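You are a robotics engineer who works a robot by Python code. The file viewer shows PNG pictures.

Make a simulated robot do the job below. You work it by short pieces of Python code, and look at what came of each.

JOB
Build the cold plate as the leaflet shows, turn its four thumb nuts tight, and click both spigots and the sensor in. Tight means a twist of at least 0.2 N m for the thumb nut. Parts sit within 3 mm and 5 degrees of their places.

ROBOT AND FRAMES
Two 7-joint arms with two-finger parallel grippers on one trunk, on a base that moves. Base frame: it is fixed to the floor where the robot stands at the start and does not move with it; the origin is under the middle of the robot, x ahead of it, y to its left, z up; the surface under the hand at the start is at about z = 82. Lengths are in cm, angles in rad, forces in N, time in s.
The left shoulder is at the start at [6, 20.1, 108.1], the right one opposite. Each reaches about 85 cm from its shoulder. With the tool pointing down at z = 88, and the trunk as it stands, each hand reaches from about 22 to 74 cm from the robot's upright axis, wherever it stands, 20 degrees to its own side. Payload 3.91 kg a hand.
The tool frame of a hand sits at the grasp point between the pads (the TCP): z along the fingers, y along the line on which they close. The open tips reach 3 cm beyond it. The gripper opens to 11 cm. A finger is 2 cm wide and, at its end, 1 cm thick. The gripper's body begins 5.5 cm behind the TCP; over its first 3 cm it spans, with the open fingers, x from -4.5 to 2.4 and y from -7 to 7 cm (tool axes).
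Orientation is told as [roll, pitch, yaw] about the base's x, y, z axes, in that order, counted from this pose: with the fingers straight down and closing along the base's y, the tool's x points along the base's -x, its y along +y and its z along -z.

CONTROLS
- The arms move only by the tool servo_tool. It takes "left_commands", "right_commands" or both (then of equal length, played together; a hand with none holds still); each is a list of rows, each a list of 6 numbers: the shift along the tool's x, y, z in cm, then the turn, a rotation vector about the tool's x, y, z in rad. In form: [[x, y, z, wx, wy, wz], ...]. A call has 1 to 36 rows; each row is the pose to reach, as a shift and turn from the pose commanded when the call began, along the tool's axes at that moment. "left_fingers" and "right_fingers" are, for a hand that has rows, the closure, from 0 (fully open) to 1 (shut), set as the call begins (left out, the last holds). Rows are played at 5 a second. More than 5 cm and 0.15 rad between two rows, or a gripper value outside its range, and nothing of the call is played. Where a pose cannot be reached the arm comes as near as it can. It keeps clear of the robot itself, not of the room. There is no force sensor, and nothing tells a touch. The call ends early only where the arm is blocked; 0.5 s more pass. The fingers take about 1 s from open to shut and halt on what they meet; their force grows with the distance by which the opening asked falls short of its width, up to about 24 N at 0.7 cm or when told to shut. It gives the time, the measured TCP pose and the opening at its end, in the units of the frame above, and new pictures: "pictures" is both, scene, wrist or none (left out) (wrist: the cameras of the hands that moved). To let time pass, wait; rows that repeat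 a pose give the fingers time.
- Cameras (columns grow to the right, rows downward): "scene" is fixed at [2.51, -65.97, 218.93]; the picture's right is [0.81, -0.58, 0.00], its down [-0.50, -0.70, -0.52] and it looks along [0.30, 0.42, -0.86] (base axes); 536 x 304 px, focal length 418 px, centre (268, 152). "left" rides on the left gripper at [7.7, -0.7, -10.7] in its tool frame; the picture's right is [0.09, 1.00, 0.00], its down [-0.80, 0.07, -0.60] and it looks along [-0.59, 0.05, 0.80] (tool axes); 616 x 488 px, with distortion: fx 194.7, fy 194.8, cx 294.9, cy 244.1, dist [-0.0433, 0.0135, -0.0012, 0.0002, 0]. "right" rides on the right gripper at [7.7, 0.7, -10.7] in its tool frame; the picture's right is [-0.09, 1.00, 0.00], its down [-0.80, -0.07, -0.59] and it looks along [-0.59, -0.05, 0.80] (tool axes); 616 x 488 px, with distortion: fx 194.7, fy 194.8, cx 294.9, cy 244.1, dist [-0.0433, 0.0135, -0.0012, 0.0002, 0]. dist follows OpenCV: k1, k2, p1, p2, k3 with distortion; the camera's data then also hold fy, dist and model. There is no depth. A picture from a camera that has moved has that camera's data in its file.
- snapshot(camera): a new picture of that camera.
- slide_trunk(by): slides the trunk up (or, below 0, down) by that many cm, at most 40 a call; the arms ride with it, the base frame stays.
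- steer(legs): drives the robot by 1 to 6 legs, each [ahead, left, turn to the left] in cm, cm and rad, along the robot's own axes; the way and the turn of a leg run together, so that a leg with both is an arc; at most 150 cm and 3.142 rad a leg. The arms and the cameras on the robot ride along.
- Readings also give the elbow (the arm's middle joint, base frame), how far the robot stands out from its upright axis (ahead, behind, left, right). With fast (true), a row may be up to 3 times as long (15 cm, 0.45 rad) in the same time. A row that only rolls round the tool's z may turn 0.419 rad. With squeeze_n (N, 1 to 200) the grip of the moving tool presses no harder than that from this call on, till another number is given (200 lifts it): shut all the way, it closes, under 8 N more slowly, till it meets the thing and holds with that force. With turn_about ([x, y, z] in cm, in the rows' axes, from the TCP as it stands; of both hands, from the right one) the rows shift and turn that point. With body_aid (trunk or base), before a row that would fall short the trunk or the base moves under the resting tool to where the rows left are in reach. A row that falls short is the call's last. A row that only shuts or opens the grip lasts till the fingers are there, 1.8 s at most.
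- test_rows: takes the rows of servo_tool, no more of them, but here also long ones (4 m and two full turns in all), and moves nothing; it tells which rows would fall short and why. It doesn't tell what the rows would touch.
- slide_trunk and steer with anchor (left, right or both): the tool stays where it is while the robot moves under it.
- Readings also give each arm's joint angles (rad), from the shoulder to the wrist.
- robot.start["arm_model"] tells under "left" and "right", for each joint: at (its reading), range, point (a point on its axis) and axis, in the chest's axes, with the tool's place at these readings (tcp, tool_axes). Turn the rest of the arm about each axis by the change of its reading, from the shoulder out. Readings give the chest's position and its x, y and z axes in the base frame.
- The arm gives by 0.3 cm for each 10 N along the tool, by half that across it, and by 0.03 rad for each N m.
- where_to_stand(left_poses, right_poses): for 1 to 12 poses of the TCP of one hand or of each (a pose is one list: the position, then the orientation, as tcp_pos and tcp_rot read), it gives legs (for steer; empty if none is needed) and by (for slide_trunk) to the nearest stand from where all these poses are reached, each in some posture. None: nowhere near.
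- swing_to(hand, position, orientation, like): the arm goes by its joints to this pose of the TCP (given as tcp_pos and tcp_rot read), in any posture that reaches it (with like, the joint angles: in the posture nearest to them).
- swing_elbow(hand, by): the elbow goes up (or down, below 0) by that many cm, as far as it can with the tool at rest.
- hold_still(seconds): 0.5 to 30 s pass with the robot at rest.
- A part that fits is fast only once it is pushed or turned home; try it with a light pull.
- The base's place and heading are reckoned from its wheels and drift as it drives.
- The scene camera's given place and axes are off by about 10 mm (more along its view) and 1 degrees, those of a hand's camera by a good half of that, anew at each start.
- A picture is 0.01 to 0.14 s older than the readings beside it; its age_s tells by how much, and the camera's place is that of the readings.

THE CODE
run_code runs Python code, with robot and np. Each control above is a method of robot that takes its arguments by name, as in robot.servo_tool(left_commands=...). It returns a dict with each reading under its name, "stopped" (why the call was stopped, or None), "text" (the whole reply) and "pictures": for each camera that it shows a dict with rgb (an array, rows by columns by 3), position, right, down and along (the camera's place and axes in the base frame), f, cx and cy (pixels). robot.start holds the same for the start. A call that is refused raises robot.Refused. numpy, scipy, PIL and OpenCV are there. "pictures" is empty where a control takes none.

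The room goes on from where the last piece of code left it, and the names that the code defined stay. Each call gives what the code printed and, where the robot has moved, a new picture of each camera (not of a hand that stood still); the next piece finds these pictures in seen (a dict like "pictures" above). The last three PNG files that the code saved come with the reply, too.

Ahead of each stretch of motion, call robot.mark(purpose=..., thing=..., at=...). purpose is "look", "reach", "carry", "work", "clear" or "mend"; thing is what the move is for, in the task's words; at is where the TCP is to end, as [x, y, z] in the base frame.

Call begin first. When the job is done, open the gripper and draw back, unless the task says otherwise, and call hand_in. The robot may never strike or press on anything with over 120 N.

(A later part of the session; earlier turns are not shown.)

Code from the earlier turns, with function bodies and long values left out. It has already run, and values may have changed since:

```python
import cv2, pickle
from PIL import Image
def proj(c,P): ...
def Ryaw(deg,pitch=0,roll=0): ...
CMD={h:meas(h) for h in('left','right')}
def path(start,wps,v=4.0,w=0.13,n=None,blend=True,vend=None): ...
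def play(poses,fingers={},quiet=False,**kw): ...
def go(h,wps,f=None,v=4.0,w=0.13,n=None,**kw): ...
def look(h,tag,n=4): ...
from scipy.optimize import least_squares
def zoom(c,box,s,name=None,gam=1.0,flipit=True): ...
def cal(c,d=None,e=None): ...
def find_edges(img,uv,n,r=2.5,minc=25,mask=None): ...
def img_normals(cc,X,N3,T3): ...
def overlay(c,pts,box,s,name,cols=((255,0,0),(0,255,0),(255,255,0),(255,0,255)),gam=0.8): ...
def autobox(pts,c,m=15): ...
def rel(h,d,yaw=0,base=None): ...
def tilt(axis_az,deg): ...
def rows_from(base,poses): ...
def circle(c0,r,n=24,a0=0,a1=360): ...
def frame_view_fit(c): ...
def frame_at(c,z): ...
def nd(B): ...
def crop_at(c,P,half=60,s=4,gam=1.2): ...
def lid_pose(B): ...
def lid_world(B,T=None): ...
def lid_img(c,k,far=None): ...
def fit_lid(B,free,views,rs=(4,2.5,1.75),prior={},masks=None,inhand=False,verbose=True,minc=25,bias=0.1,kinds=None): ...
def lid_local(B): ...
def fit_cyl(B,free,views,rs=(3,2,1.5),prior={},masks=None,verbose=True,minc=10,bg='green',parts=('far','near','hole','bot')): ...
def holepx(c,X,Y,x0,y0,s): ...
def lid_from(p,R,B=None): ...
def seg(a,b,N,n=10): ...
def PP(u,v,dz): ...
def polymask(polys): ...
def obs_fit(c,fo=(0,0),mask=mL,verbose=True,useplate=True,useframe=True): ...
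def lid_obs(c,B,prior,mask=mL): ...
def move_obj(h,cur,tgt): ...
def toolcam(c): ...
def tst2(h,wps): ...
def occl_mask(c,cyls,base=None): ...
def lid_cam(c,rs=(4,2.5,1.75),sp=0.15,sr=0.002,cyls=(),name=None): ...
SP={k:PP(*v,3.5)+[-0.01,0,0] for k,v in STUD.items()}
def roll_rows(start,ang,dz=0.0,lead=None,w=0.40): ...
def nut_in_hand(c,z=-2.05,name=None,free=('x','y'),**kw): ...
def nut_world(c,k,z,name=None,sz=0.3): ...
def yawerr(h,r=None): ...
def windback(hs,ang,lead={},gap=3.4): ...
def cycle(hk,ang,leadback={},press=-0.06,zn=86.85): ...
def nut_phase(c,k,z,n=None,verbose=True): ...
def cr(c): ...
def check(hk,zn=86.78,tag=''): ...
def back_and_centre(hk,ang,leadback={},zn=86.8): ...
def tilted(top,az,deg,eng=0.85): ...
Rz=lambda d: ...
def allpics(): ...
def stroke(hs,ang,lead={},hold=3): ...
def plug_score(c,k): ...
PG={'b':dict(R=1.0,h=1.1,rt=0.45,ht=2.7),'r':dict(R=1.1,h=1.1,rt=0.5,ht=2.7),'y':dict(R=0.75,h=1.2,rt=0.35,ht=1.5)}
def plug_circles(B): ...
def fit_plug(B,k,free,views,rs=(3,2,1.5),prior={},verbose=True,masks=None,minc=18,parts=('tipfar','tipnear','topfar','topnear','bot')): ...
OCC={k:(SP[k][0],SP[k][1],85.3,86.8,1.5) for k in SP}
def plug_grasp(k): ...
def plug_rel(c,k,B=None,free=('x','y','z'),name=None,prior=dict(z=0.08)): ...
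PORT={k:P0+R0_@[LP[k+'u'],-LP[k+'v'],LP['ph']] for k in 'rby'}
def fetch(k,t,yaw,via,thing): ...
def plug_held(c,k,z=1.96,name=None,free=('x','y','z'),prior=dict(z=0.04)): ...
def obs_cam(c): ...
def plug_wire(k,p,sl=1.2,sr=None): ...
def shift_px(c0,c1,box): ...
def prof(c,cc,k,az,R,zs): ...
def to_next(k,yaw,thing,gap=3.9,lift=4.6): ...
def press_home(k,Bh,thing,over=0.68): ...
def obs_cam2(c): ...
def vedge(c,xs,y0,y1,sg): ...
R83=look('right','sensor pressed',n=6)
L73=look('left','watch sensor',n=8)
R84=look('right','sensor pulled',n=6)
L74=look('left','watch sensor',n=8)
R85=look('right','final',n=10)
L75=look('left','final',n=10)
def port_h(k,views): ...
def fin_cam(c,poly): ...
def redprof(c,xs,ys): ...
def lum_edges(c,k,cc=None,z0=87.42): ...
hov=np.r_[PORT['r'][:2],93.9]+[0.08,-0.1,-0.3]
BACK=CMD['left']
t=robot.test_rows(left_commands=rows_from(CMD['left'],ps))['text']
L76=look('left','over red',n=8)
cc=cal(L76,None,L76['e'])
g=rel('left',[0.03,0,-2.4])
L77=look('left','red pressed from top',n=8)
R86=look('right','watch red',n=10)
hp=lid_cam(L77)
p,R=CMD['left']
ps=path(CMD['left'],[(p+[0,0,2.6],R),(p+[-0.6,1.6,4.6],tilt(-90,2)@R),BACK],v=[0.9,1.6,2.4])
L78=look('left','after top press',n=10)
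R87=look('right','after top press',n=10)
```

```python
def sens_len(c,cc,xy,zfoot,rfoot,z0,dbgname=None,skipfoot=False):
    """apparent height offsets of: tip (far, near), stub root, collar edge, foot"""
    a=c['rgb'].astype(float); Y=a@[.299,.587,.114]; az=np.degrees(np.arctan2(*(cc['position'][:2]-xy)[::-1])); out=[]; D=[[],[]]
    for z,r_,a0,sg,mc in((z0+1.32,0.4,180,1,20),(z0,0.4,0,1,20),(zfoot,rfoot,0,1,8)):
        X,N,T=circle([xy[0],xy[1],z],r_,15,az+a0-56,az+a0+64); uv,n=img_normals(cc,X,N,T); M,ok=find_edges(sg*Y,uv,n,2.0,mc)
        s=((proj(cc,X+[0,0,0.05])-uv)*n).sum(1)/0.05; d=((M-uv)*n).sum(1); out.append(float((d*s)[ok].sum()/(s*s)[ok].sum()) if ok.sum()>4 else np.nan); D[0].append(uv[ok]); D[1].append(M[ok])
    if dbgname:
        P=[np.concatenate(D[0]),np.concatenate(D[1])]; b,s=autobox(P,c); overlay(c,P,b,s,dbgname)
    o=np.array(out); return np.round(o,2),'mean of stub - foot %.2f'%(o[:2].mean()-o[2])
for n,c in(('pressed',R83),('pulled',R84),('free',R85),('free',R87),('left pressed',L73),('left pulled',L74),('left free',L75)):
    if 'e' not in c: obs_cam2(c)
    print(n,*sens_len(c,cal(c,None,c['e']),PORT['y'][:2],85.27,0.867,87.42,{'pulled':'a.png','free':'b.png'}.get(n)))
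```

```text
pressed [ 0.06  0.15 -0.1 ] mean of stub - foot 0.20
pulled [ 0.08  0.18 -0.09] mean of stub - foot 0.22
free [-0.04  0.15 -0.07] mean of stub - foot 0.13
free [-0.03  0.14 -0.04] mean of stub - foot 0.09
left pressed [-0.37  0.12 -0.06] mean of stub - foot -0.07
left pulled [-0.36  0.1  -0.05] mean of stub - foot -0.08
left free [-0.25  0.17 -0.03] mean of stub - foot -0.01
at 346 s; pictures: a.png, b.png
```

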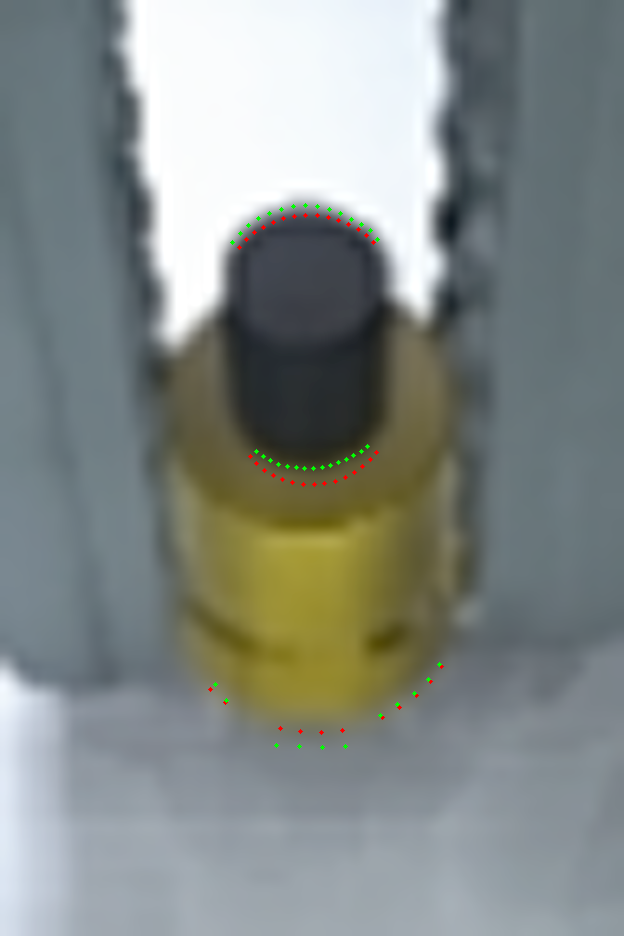

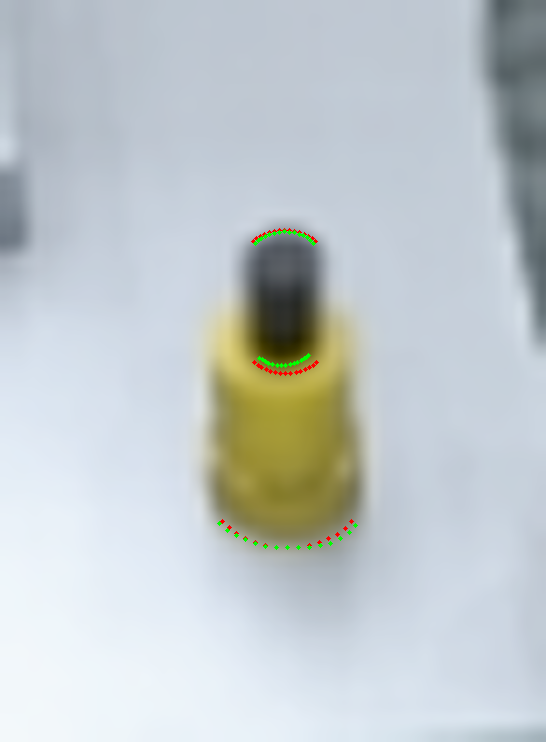

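```python
from PIL import Image
print(PORT, PG, SP)
s=robot.snapshot(camera='scene')
im=s['pictures']['scene']['rgb']
Image.fromarray(im).resize((1608,912),Image.LANCZOS).save('scene_now.png')
r=robot.snapshot(camera='right')['pictures']['right']
Image.fromarray(r['rgb']).resize((1232,976),Image.LANCZOS).save('right_now.png')
l=robot.snapshot(camera='left')['pictures']['left']
Image.fromarray(l['rgb']).resize((1232,976),Image.LANCZOS).save('left_now.png')
print(s['text'])
```

```text
{'r': array([38.27146475, 20.1248664 , 85.96      ]), 'b': array([28.63148535, 20.10493672, 85.96      ]), 'y': array([36.69799904,  2.45157565, 85.96      ])} {'b': {'R': 0.9855615534642408, 'h': 1.3, 'rt': 0.5051491737558322, 'ht': 2.34826366633606, 'x': 47.45164188702036, 'y': -10.241995130051542, 'z': 84.81915804613337}, 'r': {'R': 1.0809978629341346, 'h': 1.3, 'rt': 0.5098344058667127, 'ht': 2.330799046093568, 'x': 47.476444305089736, 'y': -15.265912453596348, 'z': 84.82817148681646}, 'y': {'R': 0.7853481453041277, 'h': 1.3, 'rt': 0.3971635876243934, 'ht': 1.3154092303804144, 'x': 47.49302651992122, 'y': -20.261195569090575, 'z': 84.81}} {'NL': array([26.30599093, 22.74023805, 86.69926322]), 'FL': array([40.50596058, 22.76959504, 86.69926322]), 'NR': array([26.35354099, -0.2597128 , 86.69926322]), 'FR': array([40.53351065, -0.2503558 , 86.69926322])}
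taken
at 346 s; pictures: scene_now.png, right_now.png, left_now.png
```

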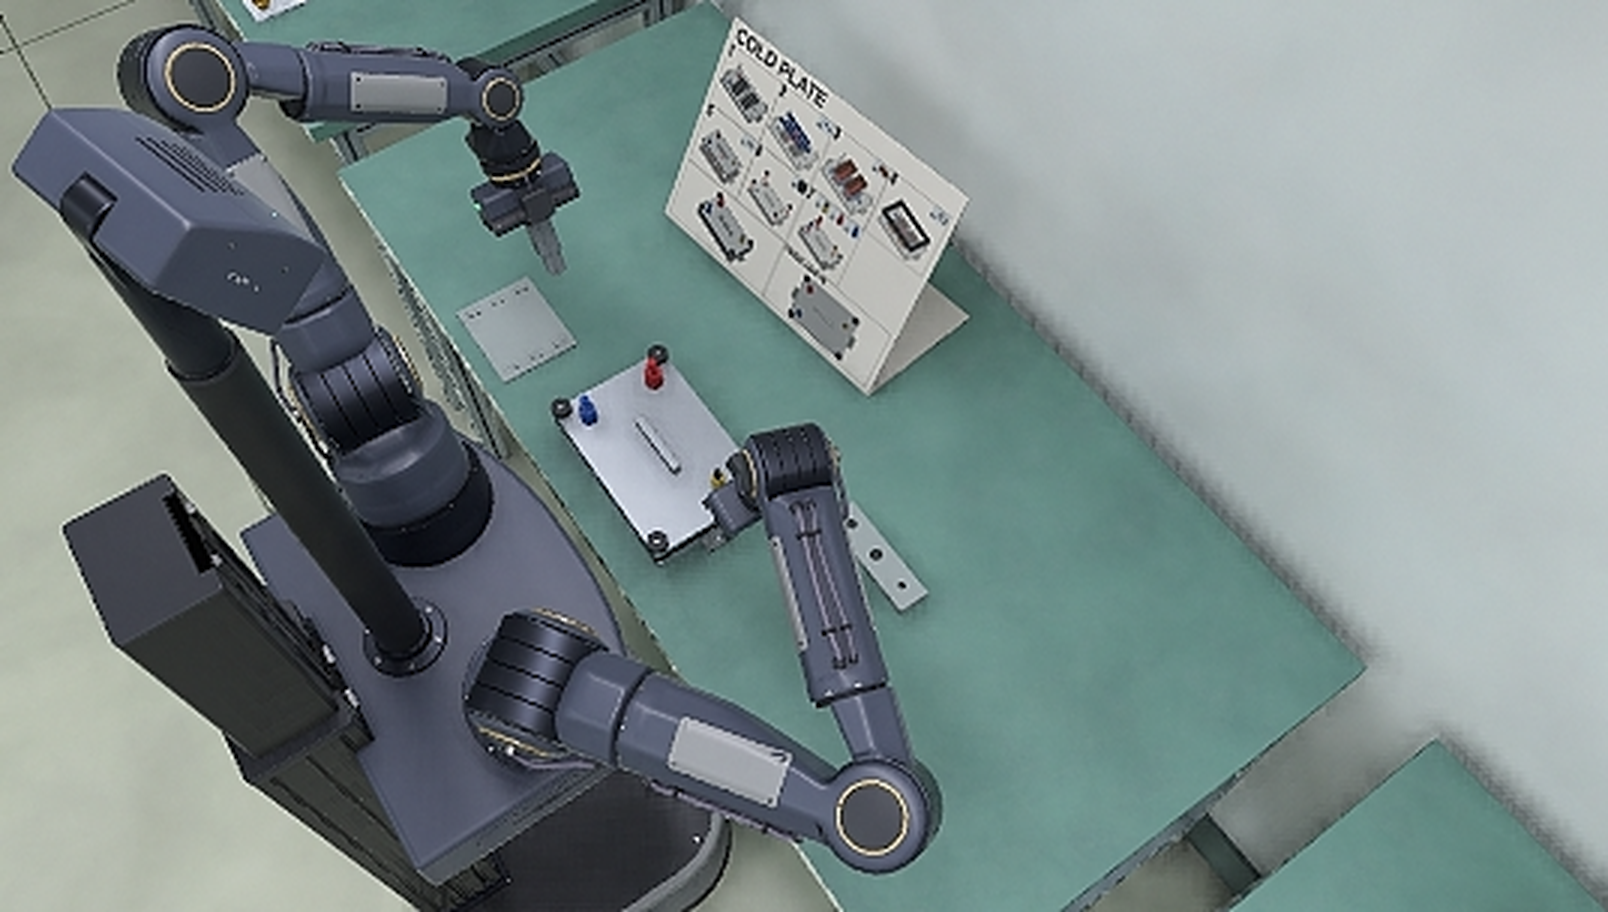

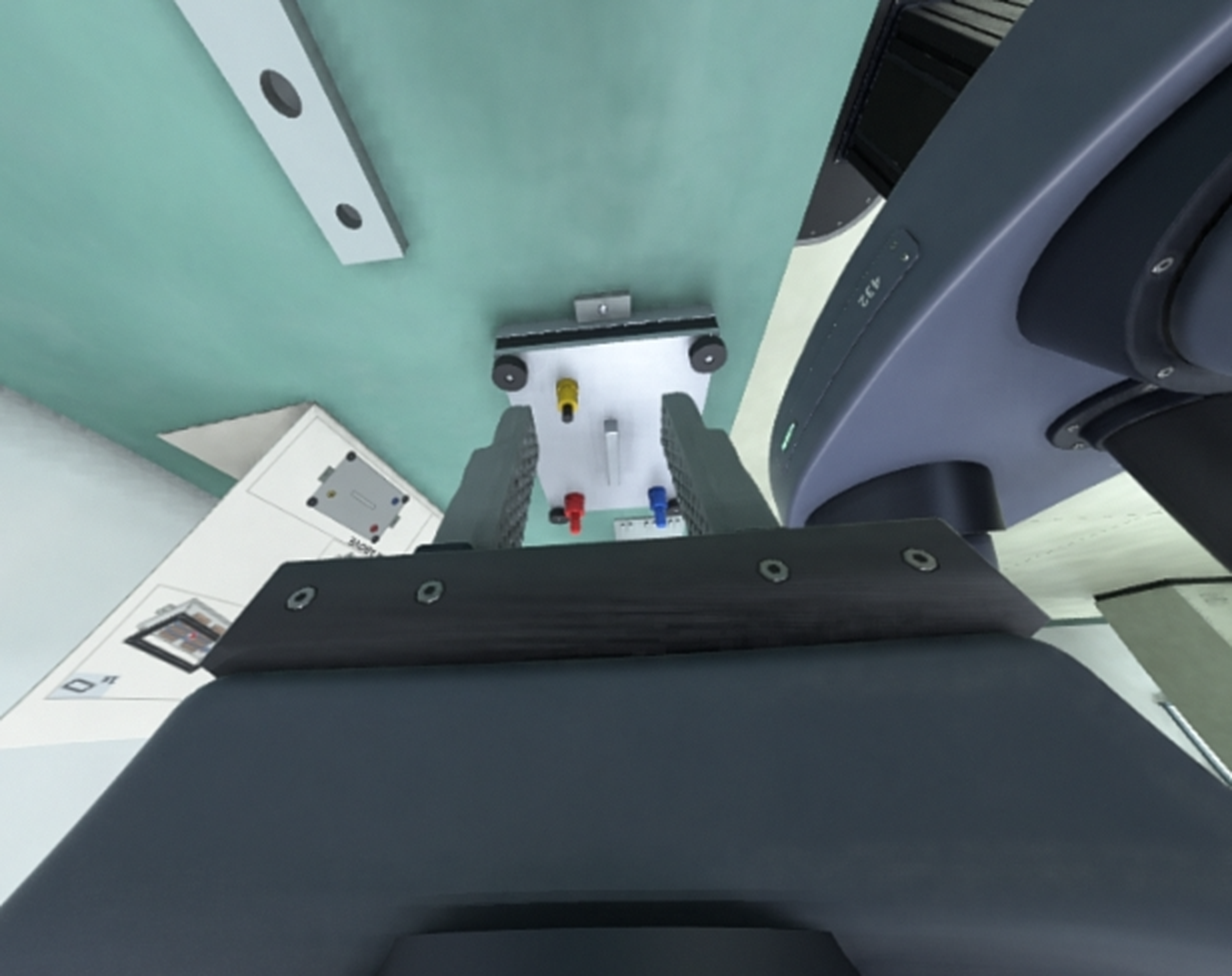

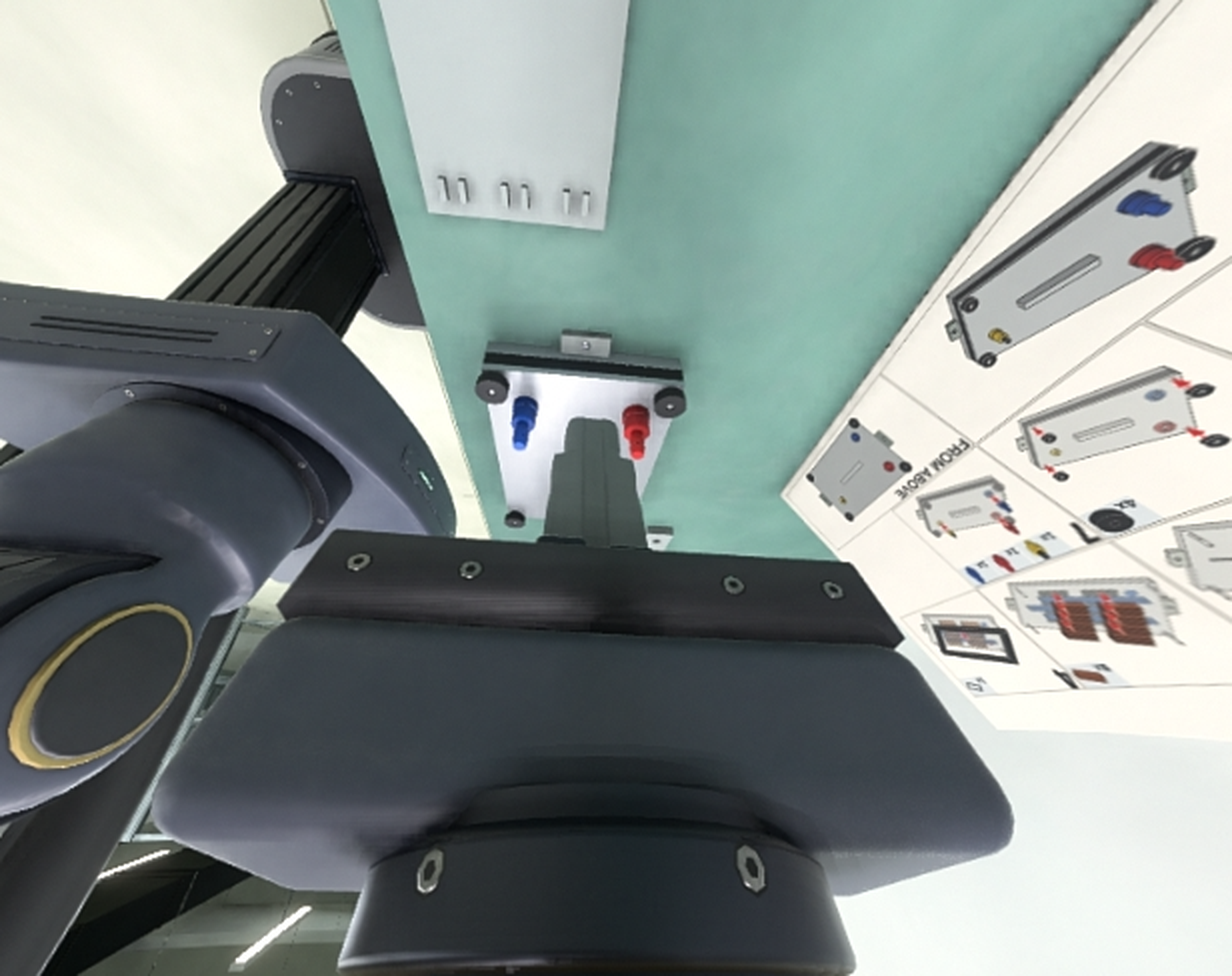

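```python
print(CMD)
print(OCC)
Rv=Ryaw(90)
hov=np.array([PORT['y'][0]+0.35,PORT['y'][1]+0.3,92.8-0.45])
pp=path(CMD['right'],[(hov+[0,-1.0,2.5],Rv),(hov,Rv)],v=[3.5,1.8],w=0.12)
print(len(pp)); 
for p,R in pp: print(np.round(p,2), np.round(p+3*R[:,2],2))
print(robot.test_rows(right_commands=rows_from(CMD['right'],pp))['text'])
```

```text
{'left': (array([ 33.6,  33.5, 101. ]), array([[ 8.67361738e-17,  1.00000000e+00, -1.38777878e-16],
       [ 9.27183855e-01, -1.35308431e-16, -3.74606593e-01],
       [-3.74606593e-01, -8.32667268e-17, -9.27183855e-01]])), 'right': (array([ 34.5,  -9. , 101. ]), array([[-1.66533454e-16, -1.00000000e+00,  2.77555756e-17],
       [-9.27183855e-01,  1.66533454e-16,  3.74606593e-01],
       [-3.74606593e-01,  2.77555756e-17, -9.27183855e-01]]))}
{'NL': (np.float64(26.3059909295953), np.float64(22.74023804913992), 85.3, 86.8, 1.5), 'FL': (np.float64(40.50596058332429), np.float64(22.769595044488106), 85.3, 86.8, 1.5), 'NR': (np.float64(26.353540992483207), np.float64(-0.2597127984492875), 85.3, 86.8, 1.5), 'FR': (np.float64(40.53351064621219), np.float64(-0.2503558031010997), 85.3, 86.8, 1.5), 'b': (np.float64(28.63148534660875), np.float64(20.10493671819071), 85.9, 89.9, 1.15), 'r': (np.float64(38.27146474533744), np.float64(20.12486639672286), 85.9, 89.9, 1.25), 'y': (np.float64(36.69799903866834), np.float64(2.4515756541945652), 85.9, 88.8, 1.0)}
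7
[ 34.77  -7.84 100.34] [34.77 -6.83 97.51]
[35.39 -5.26 98.86] [35.39 -4.52 95.96]
[36.   -2.69 97.39] [36.   -2.21 94.43]
[36.61 -0.11 95.91] [3.661e+01 9.000e-02 9.292e+01]
[37.05  1.91 94.45] [37.05  1.91 91.45]
[37.05  2.49 93.  ] [37.05  2.49 90.  ]
[37.05  2.75 92.35] [37.05  2.75 89.35]
every row is in reach
at 346 s; pictures: scene
```

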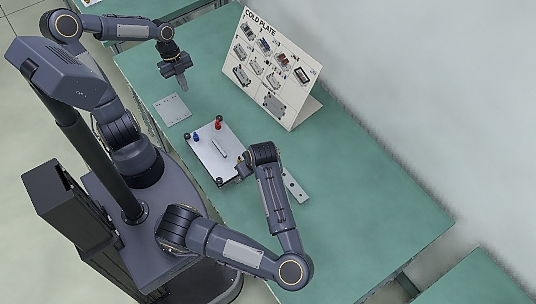

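```python
robot.mark(purpose='reach',thing='sensor',at=[float(PORT['y'][0]),float(PORT['y'][1]),92.8])
pp=path(CMD['right'],[(hov+[0,-1.0,2.5],Rv),(hov,Rv)],v=[3.2,1.5],w=0.12)
r=play({'right':pp,'left':[CMD['left']]*len(pp)},{'right':1.0,'left':0.0})
R88=look('right','R88',6)
hp=lid_cam(R88,name='fit88.png')
print(hp)
Image.fromarray(R88['rgb']).resize((1232,976),Image.LANCZOS).save('r88.png')
```

```text
right pos [36.7   2.48 92.78] rpy° [ 0.3  0.  89.8] gap 0.0 err [-0.35 -0.27  0.43] [ 0.     0.006 -0.004] q [ 0.28  1.26  1.26  1.94 -1.37  1.53  0.01]
left pos [ 33.39  33.71 101.29] rpy° [  0.2 -21.9 -90.1] gap 10.93 err [-0.21  0.21  0.29] [ 0.002 -0.004  0.   ] q [ 1.52  0.24  1.24  2.   -0.22  1.07 -1.75]
t 347.8 chest [-0.08, 3.27, 107.98] stopped None
n [33, 0, 0, 0, 0, 0, 0, 0, 0, 0] med 0.17 hand [36.806  2.49  92.841] [ 2.500e-01 -4.000e-02  8.973e+01] raw [36.8   2.52 92.81] [ 2.50e-01 -5.00e-02  8.97e+01]
(array([36.80558671,  2.49024381, 92.84061947]), array([[-4.70102041e-03, -9.99979821e-01, -4.27302263e-03],
       [-9.99988694e-01,  4.69792025e-03,  7.35266896e-04],
       [-7.15177739e-04,  4.27643083e-03, -9.99990600e-01]]))
at 348 s; pictures: scene, right, left, fit88.png, r88.png
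```

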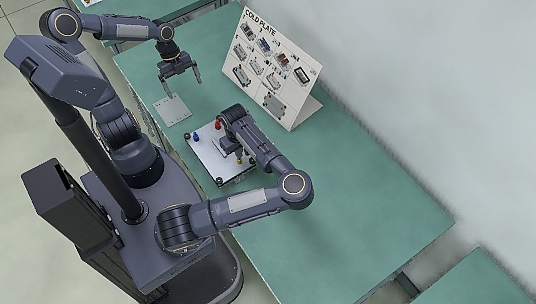

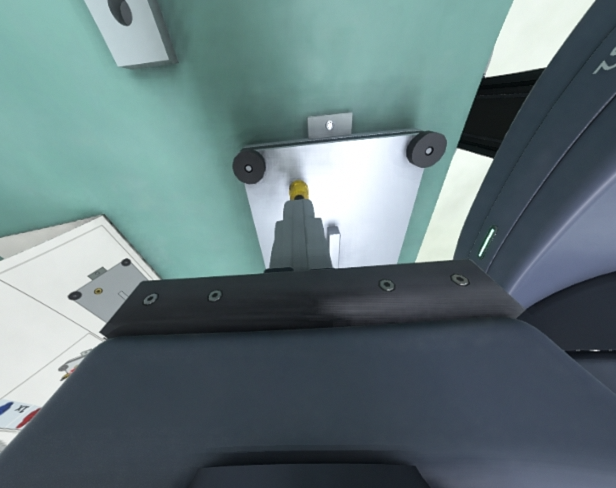

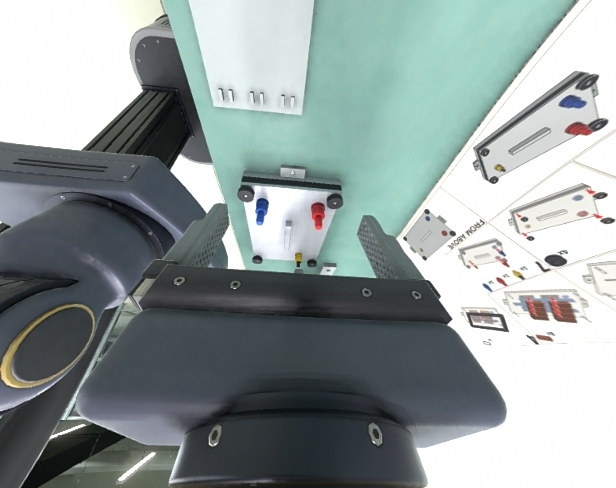

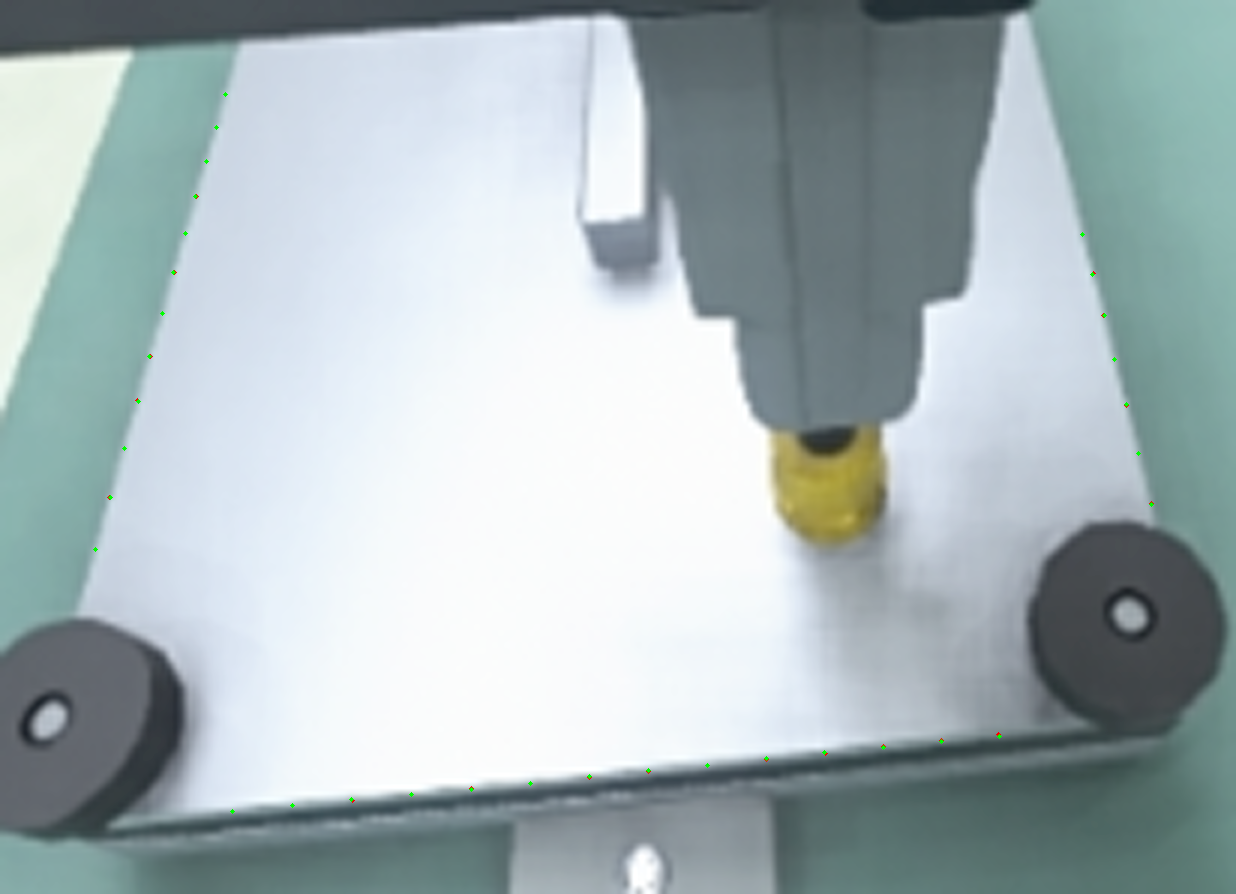

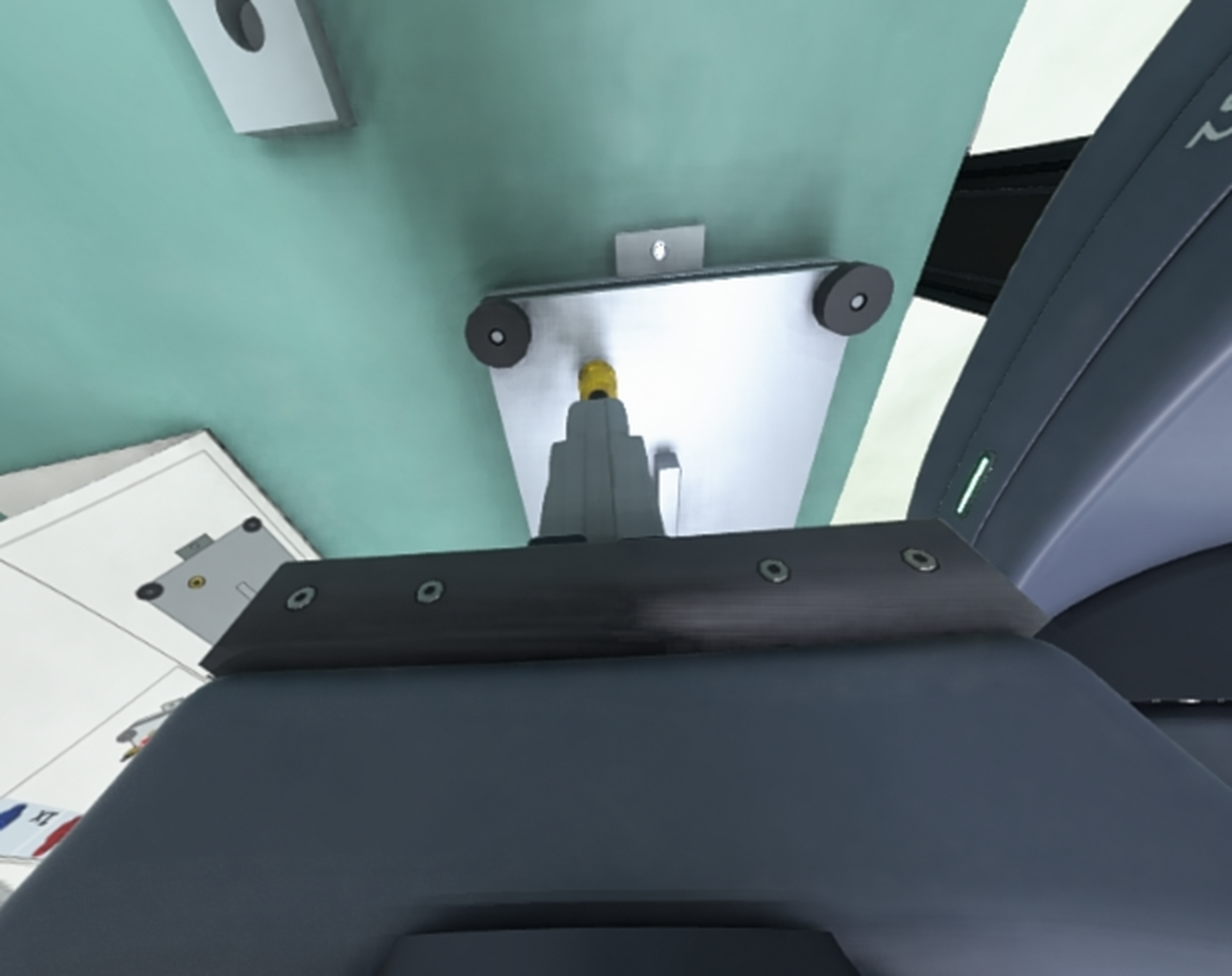

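```python
L79=look('left','L79',16)
base=CMD['right']
robot.mark(purpose='work',thing='sensor',at=[float(PORT['y'][0]),float(PORT['y'][1]),91.7])
pp=[rel('right',d) for d in ([-0.04,-0.02,-0.45],[-0.08,-0.03,-0.95],[-0.08,-0.03,-1.4],[-0.08,-0.03,-1.85],[-0.08,-0.03,-2.25])]
r=play({'right':pp})
R89=look('right','R89',6); L80=look('left','L80',16)
hp=lid_cam(R89,name='fit89.png')
```

```text
right pos [36.72  2.56 91.73] rpy° [ 0.  -0.2 90. ] gap 0.0 err [-0.25 -0.16  1.63] [ 0.003 -0.    -0.001] q [ 0.28  1.28  1.25  1.95 -1.4   1.52  0.01]
t 349.1 chest [-0.08, 3.25, 107.67] stopped None
n [32, 0, 0, 0, 0, 0, 0, 0, 0, 0] med 0.25 hand [36.723  2.462 91.837] [ 4.000e-02 -3.300e-01  8.986e+01] raw [36.59  2.58 91.82] [ 6.00e-02 -3.80e-01  8.99e+01]
at 349 s; pictures: scene, right, fit89.png
```

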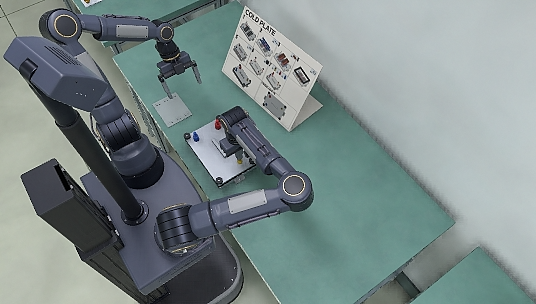

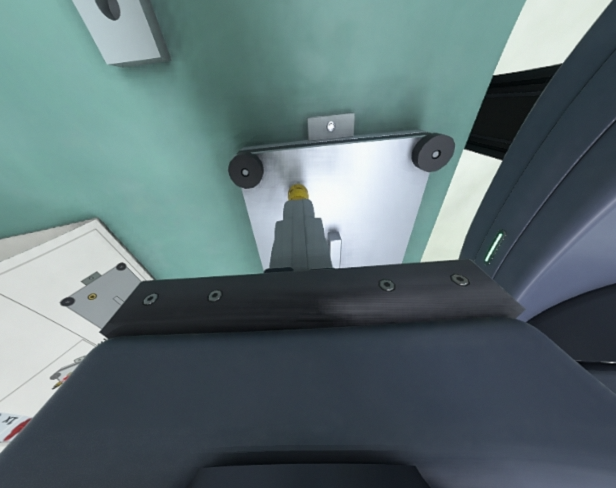

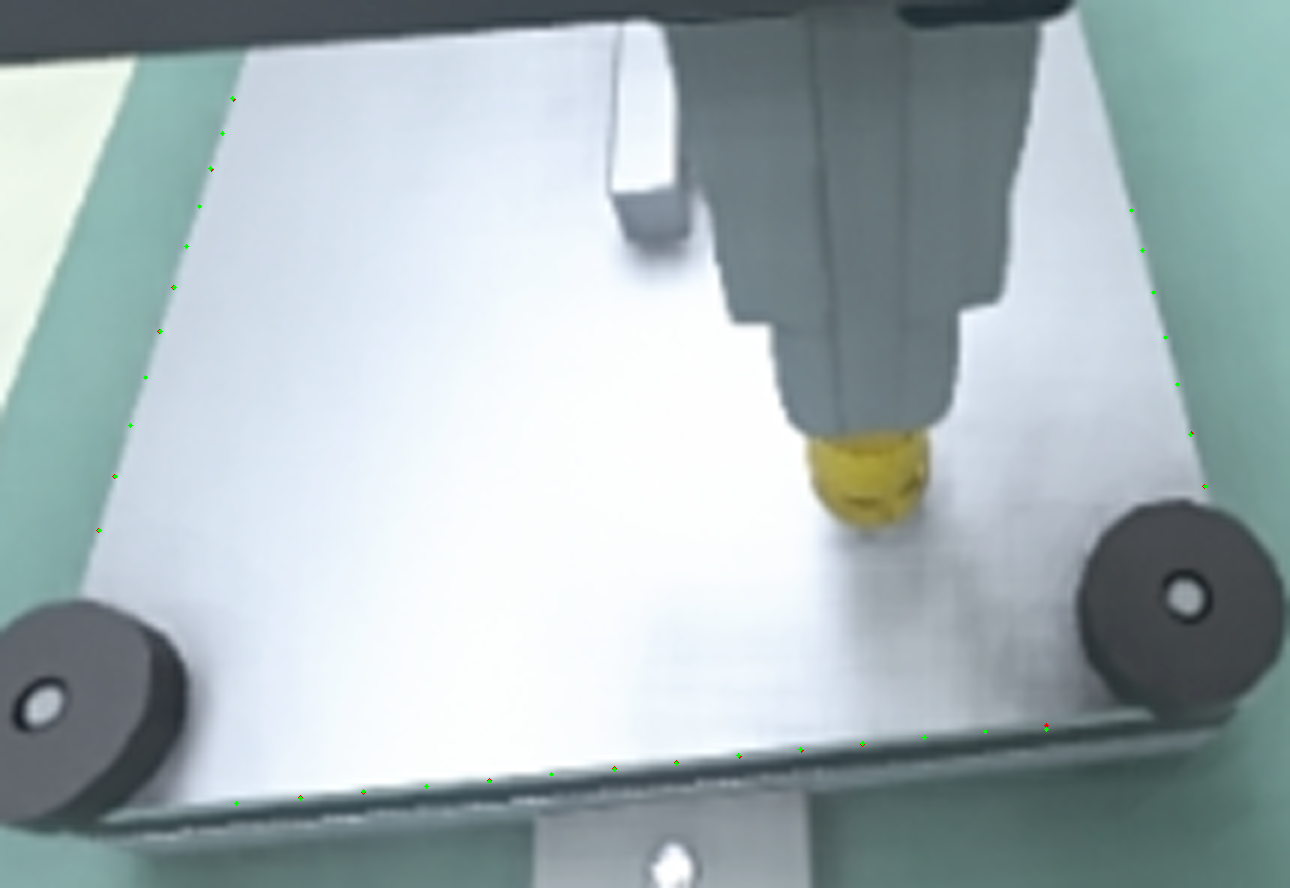

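```python
def crop(c,box,s):
    x0,y0,x1,y1=box
    im=c['rgb'][y0:y1,x0:x1][::-1,::-1]
    return cv2.resize(im,None,fx=s,fy=s,interpolation=cv2.INTER_CUBIC)
box=(280,244,322,276)
Image.fromarray(np.hstack([crop(L79,box,18),crop(L80,box,18)])).save('cmpL.png')
box=(280,172,318,208)
Image.fromarray(np.hstack([crop(R88,box,18),crop(R89,box,18)])).save('cmpR.png')
print(L79['position'],L80['position'])
def shift(a,b,box):
    x0,y0,x1,y1=box
    A=a['rgb'].astype(np.float32); B=b['rgb'].astype(np.float32)
    from scipy.ndimage import map_coordinates
    yy,xx=np.mgrid[y0:y1,x0:x1]
    def f(x):
        return np.concatenate([(map_coordinates(B[...,k],[yy+x[1],xx+x[0]],order=3)*x[2]+x[3]-A[y0:y1,x0:x1,k]).ravel() for k in range(3)])
    s=least_squares(f,[0,0,1,0],diff_step=None,x_scale=[1,1,.1,10],loss='soft_l1',f_scale=5,method='trf',jac='3-point')
    return np.round(s.x,3)
for nm,b in dict(sensor=(293,251,305,266),nutNR=(250,253,265,266),nutFR=(305,256,320,268),handle=(282,218,296,252),blue=(253,197,272,228),red=(309,200,329,232)).items():
    print(nm,shift(L79,L80,b))
```

```text
[ 32.7   44.8  108.33] [ 32.48  44.79 108.31]
sensor [0.459 0.015 1.013 2.279]
nutNR [ 0.375 -0.052  1.006 -1.792]
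nutFR [ 0.375 -0.064  1.021 -1.558]
handle [ 0.514 -0.198  1.037 -3.339]
blue [ 0.566 -0.171  0.992 -2.056]
red [ 0.583 -0.153  0.987  0.192]
at 349 s; pictures: cmpL.png, cmpR.png
```

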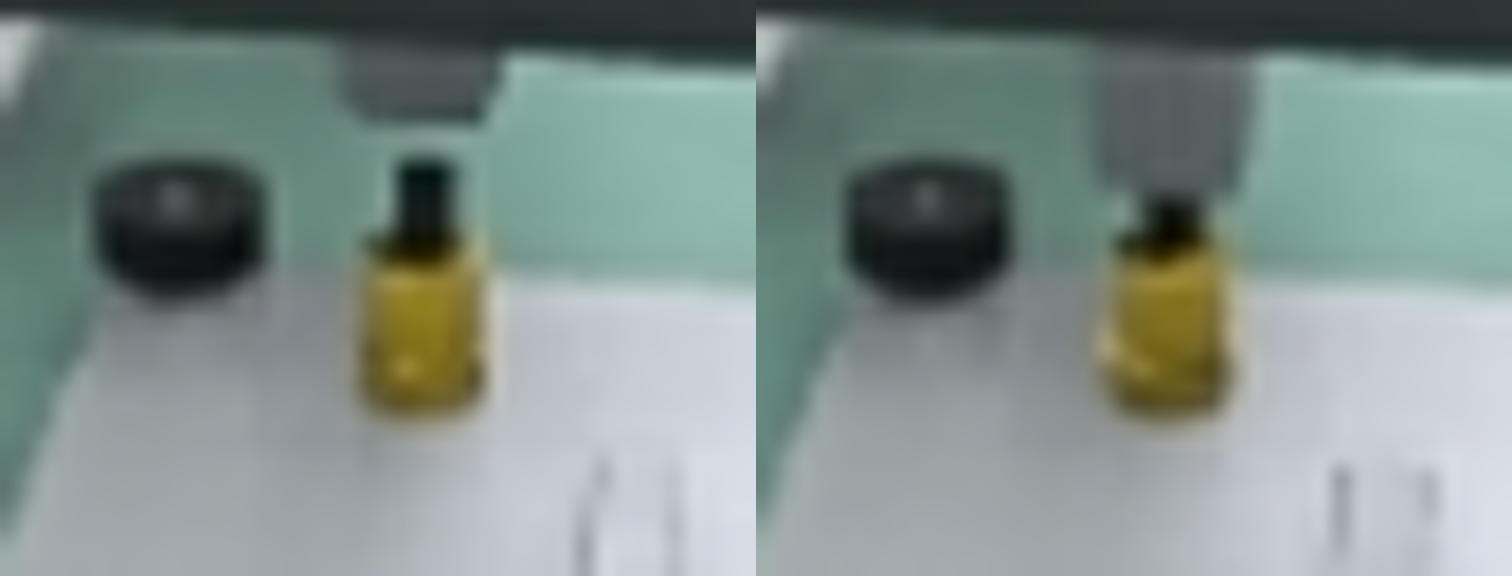

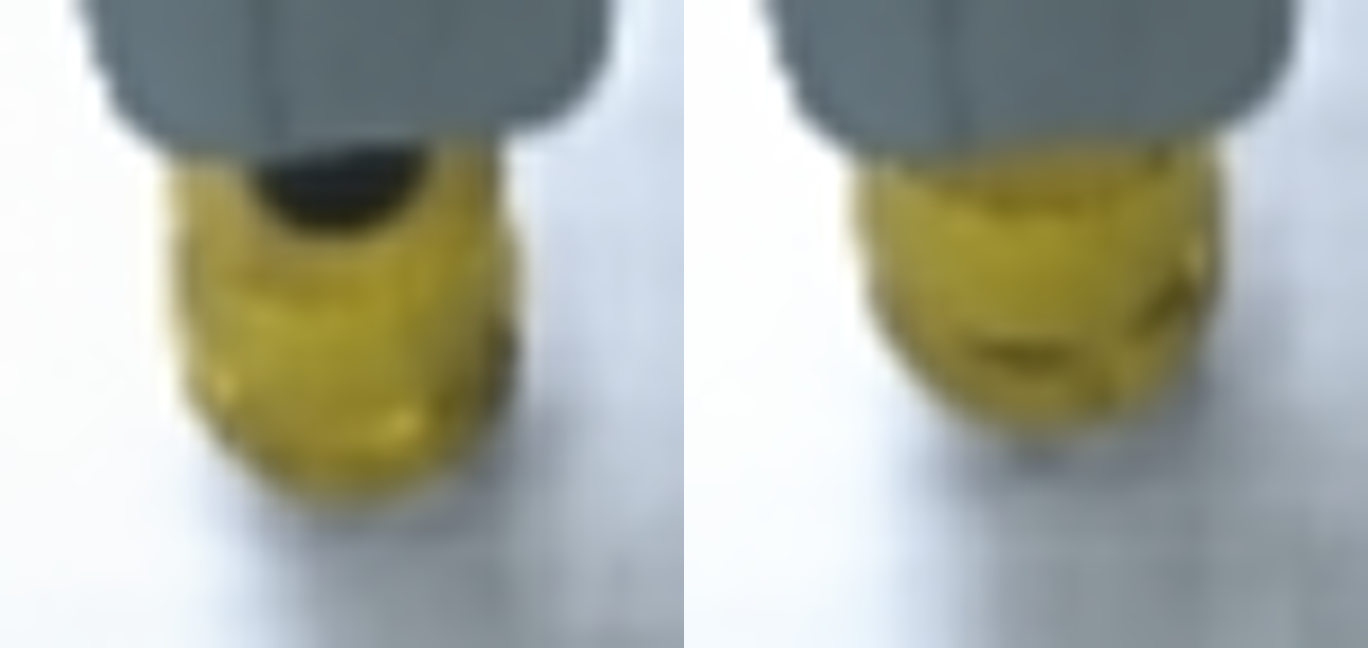

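```python
robot.mark(purpose='clear',thing='sensor',at=[34.0,-9.5,101.3])
pp=[(base[0]+np.array(d),base[1]) for d in ([-0.08,-0.03,-1.6],[-0.05,-0.02,-0.7],[0,0,0])]
r=play({'right':pp})
R90=look('right','R90',8); L81=look('left','L81',16)
Rend=tilt(90,22)@Ryaw(90)
pp=path(CMD['right'],[(base[0]+[0,-0.8,2.8],base[1]),(np.array([34.5,-9.0,101.0]),Rend)],v=[2.2,3.2],w=0.12)
t=robot.test_rows(right_commands=rows_from(CMD['right'],pp))['text']; print(t)
assert t.startswith('every')
r=play({'right':pp},{'right':0.0})
R91=look('right','R91',16); L82=look('left','L82',16)
box=(280,172,318,208)
Image.fromarray(np.hstack([crop(R88,box,18),crop(R90,box,18)])).save('cmpR.png')
for nm,b in dict(sensor=(293,251,305,266),nutNR=(250,253,265,266),nutFR=(305,256,320,268),handle=(282,218,296,252),blue=(253,197,272,228),red=(309,200,329,232)).items():
    print(nm,shift(L79,L81,b))
for nm,b in dict(sensor=(276,186,292,213),nutNR=(342,166,365,189),nutFR=(244,175,266,198),handle=(300,207,313,246),blue=(322,240,337,265),red=(280,244,295,268)).items():
    print('R',nm,shift(R87,R91,b))
Image.fromarray(crop(R91,(225,135,385,285),7)).save('endR.png')
Image.fromarray(crop(L82,(215,150,365,290),7)).save('endL.png')
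```

```text
right pos [36.75  2.55 92.76] rpy° [ 0.3  0.  89.8] gap 0.0 err [-0.3  -0.2   0.41] [ 0.     0.006 -0.003] q [ 0.27  1.25  1.26  1.94 -1.36  1.53  0.01]
t 350.2 chest [-0.16, 3.26, 107.59] stopped None
every row is in reach
right pos [ 34.07  -9.24 101.45] rpy° [  0.2 -22.3  89.8] gap 11.02 err [-0.43 -0.24  0.45] [ 0.005  0.003 -0.002] q [ 0.96  1.18  1.8   2.16 -1.11  1.5  -0.33]
t 352.1 chest [-0.09, 3.31, 108.04] stopped None
sensor [ 0.011  0.026  0.989 -0.188]
nutNR [-0.017 -0.031  0.984 -0.325]
nutFR [-0.018 -0.061  0.974  0.551]
handle [-1.000e-03 -9.400e-02  9.760e-01  2.593e+00]
blue [-0.034 -0.094  0.988 -0.139]
red [-0.055 -0.098  0.996 -0.495]
R sensor [ 0.336 -0.538  1.006  1.104]
R nutNR [ 0.236 -0.481  1.015  0.841]
R nutFR [ 0.391 -0.62   1.017  0.358]
R handle [ 0.174 -0.574  1.024 -3.263]
R blue [ 0.033 -0.69   1.042  1.53 ]
R red [ 0.115 -0.632  1.014  1.143]
at 352 s; pictures: scene, right, cmpR.png, endR.png, endL.png
```

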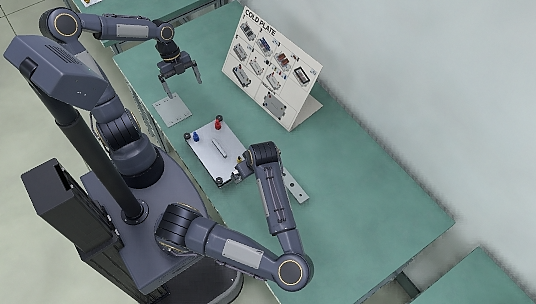

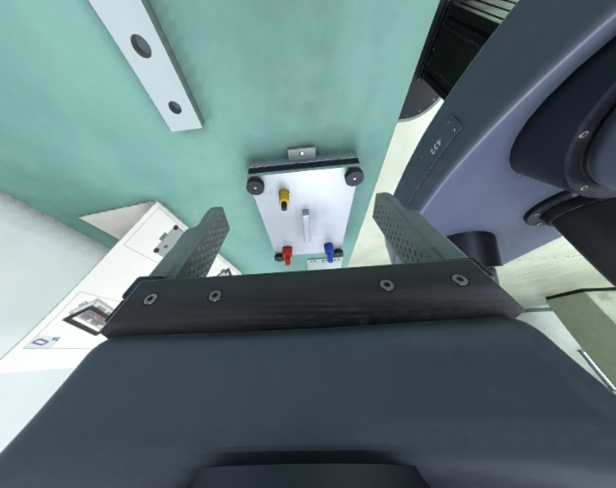

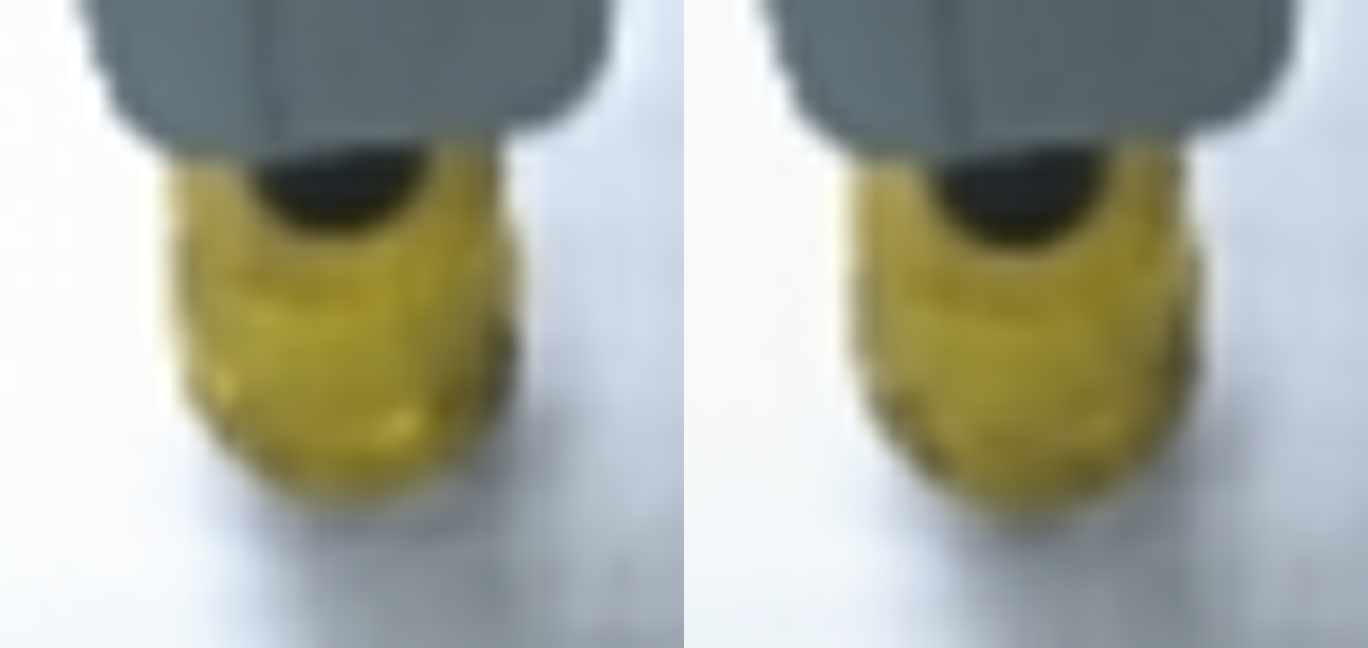

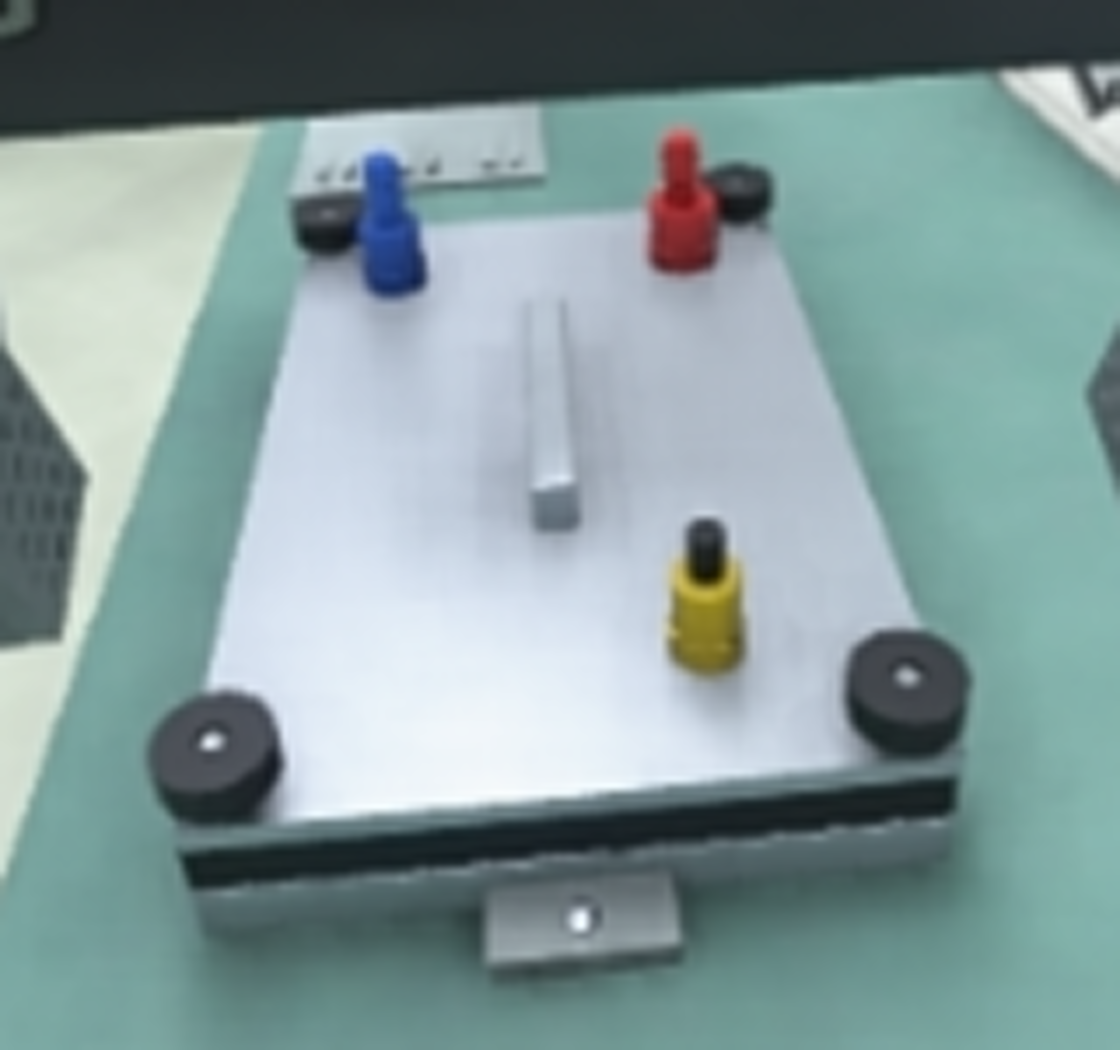

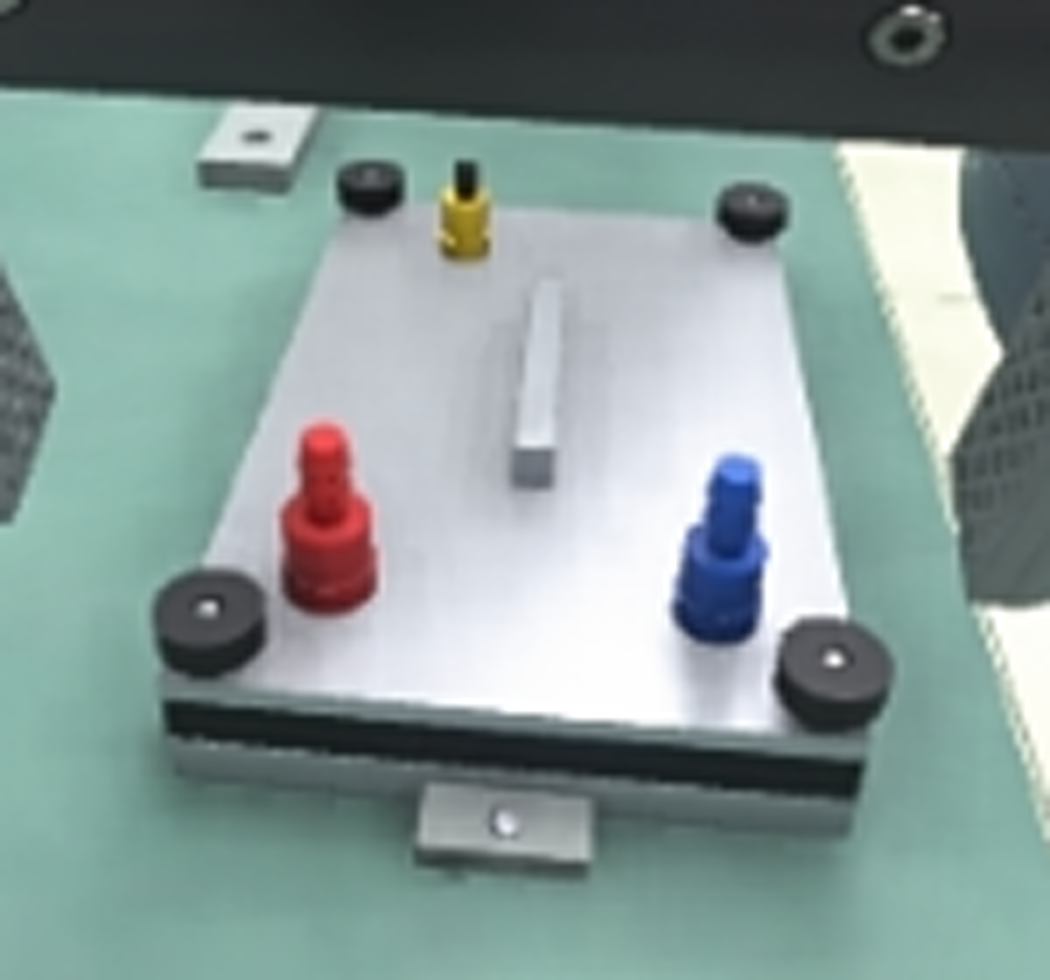

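Request:
hand_in()

```text
Handed in.
```

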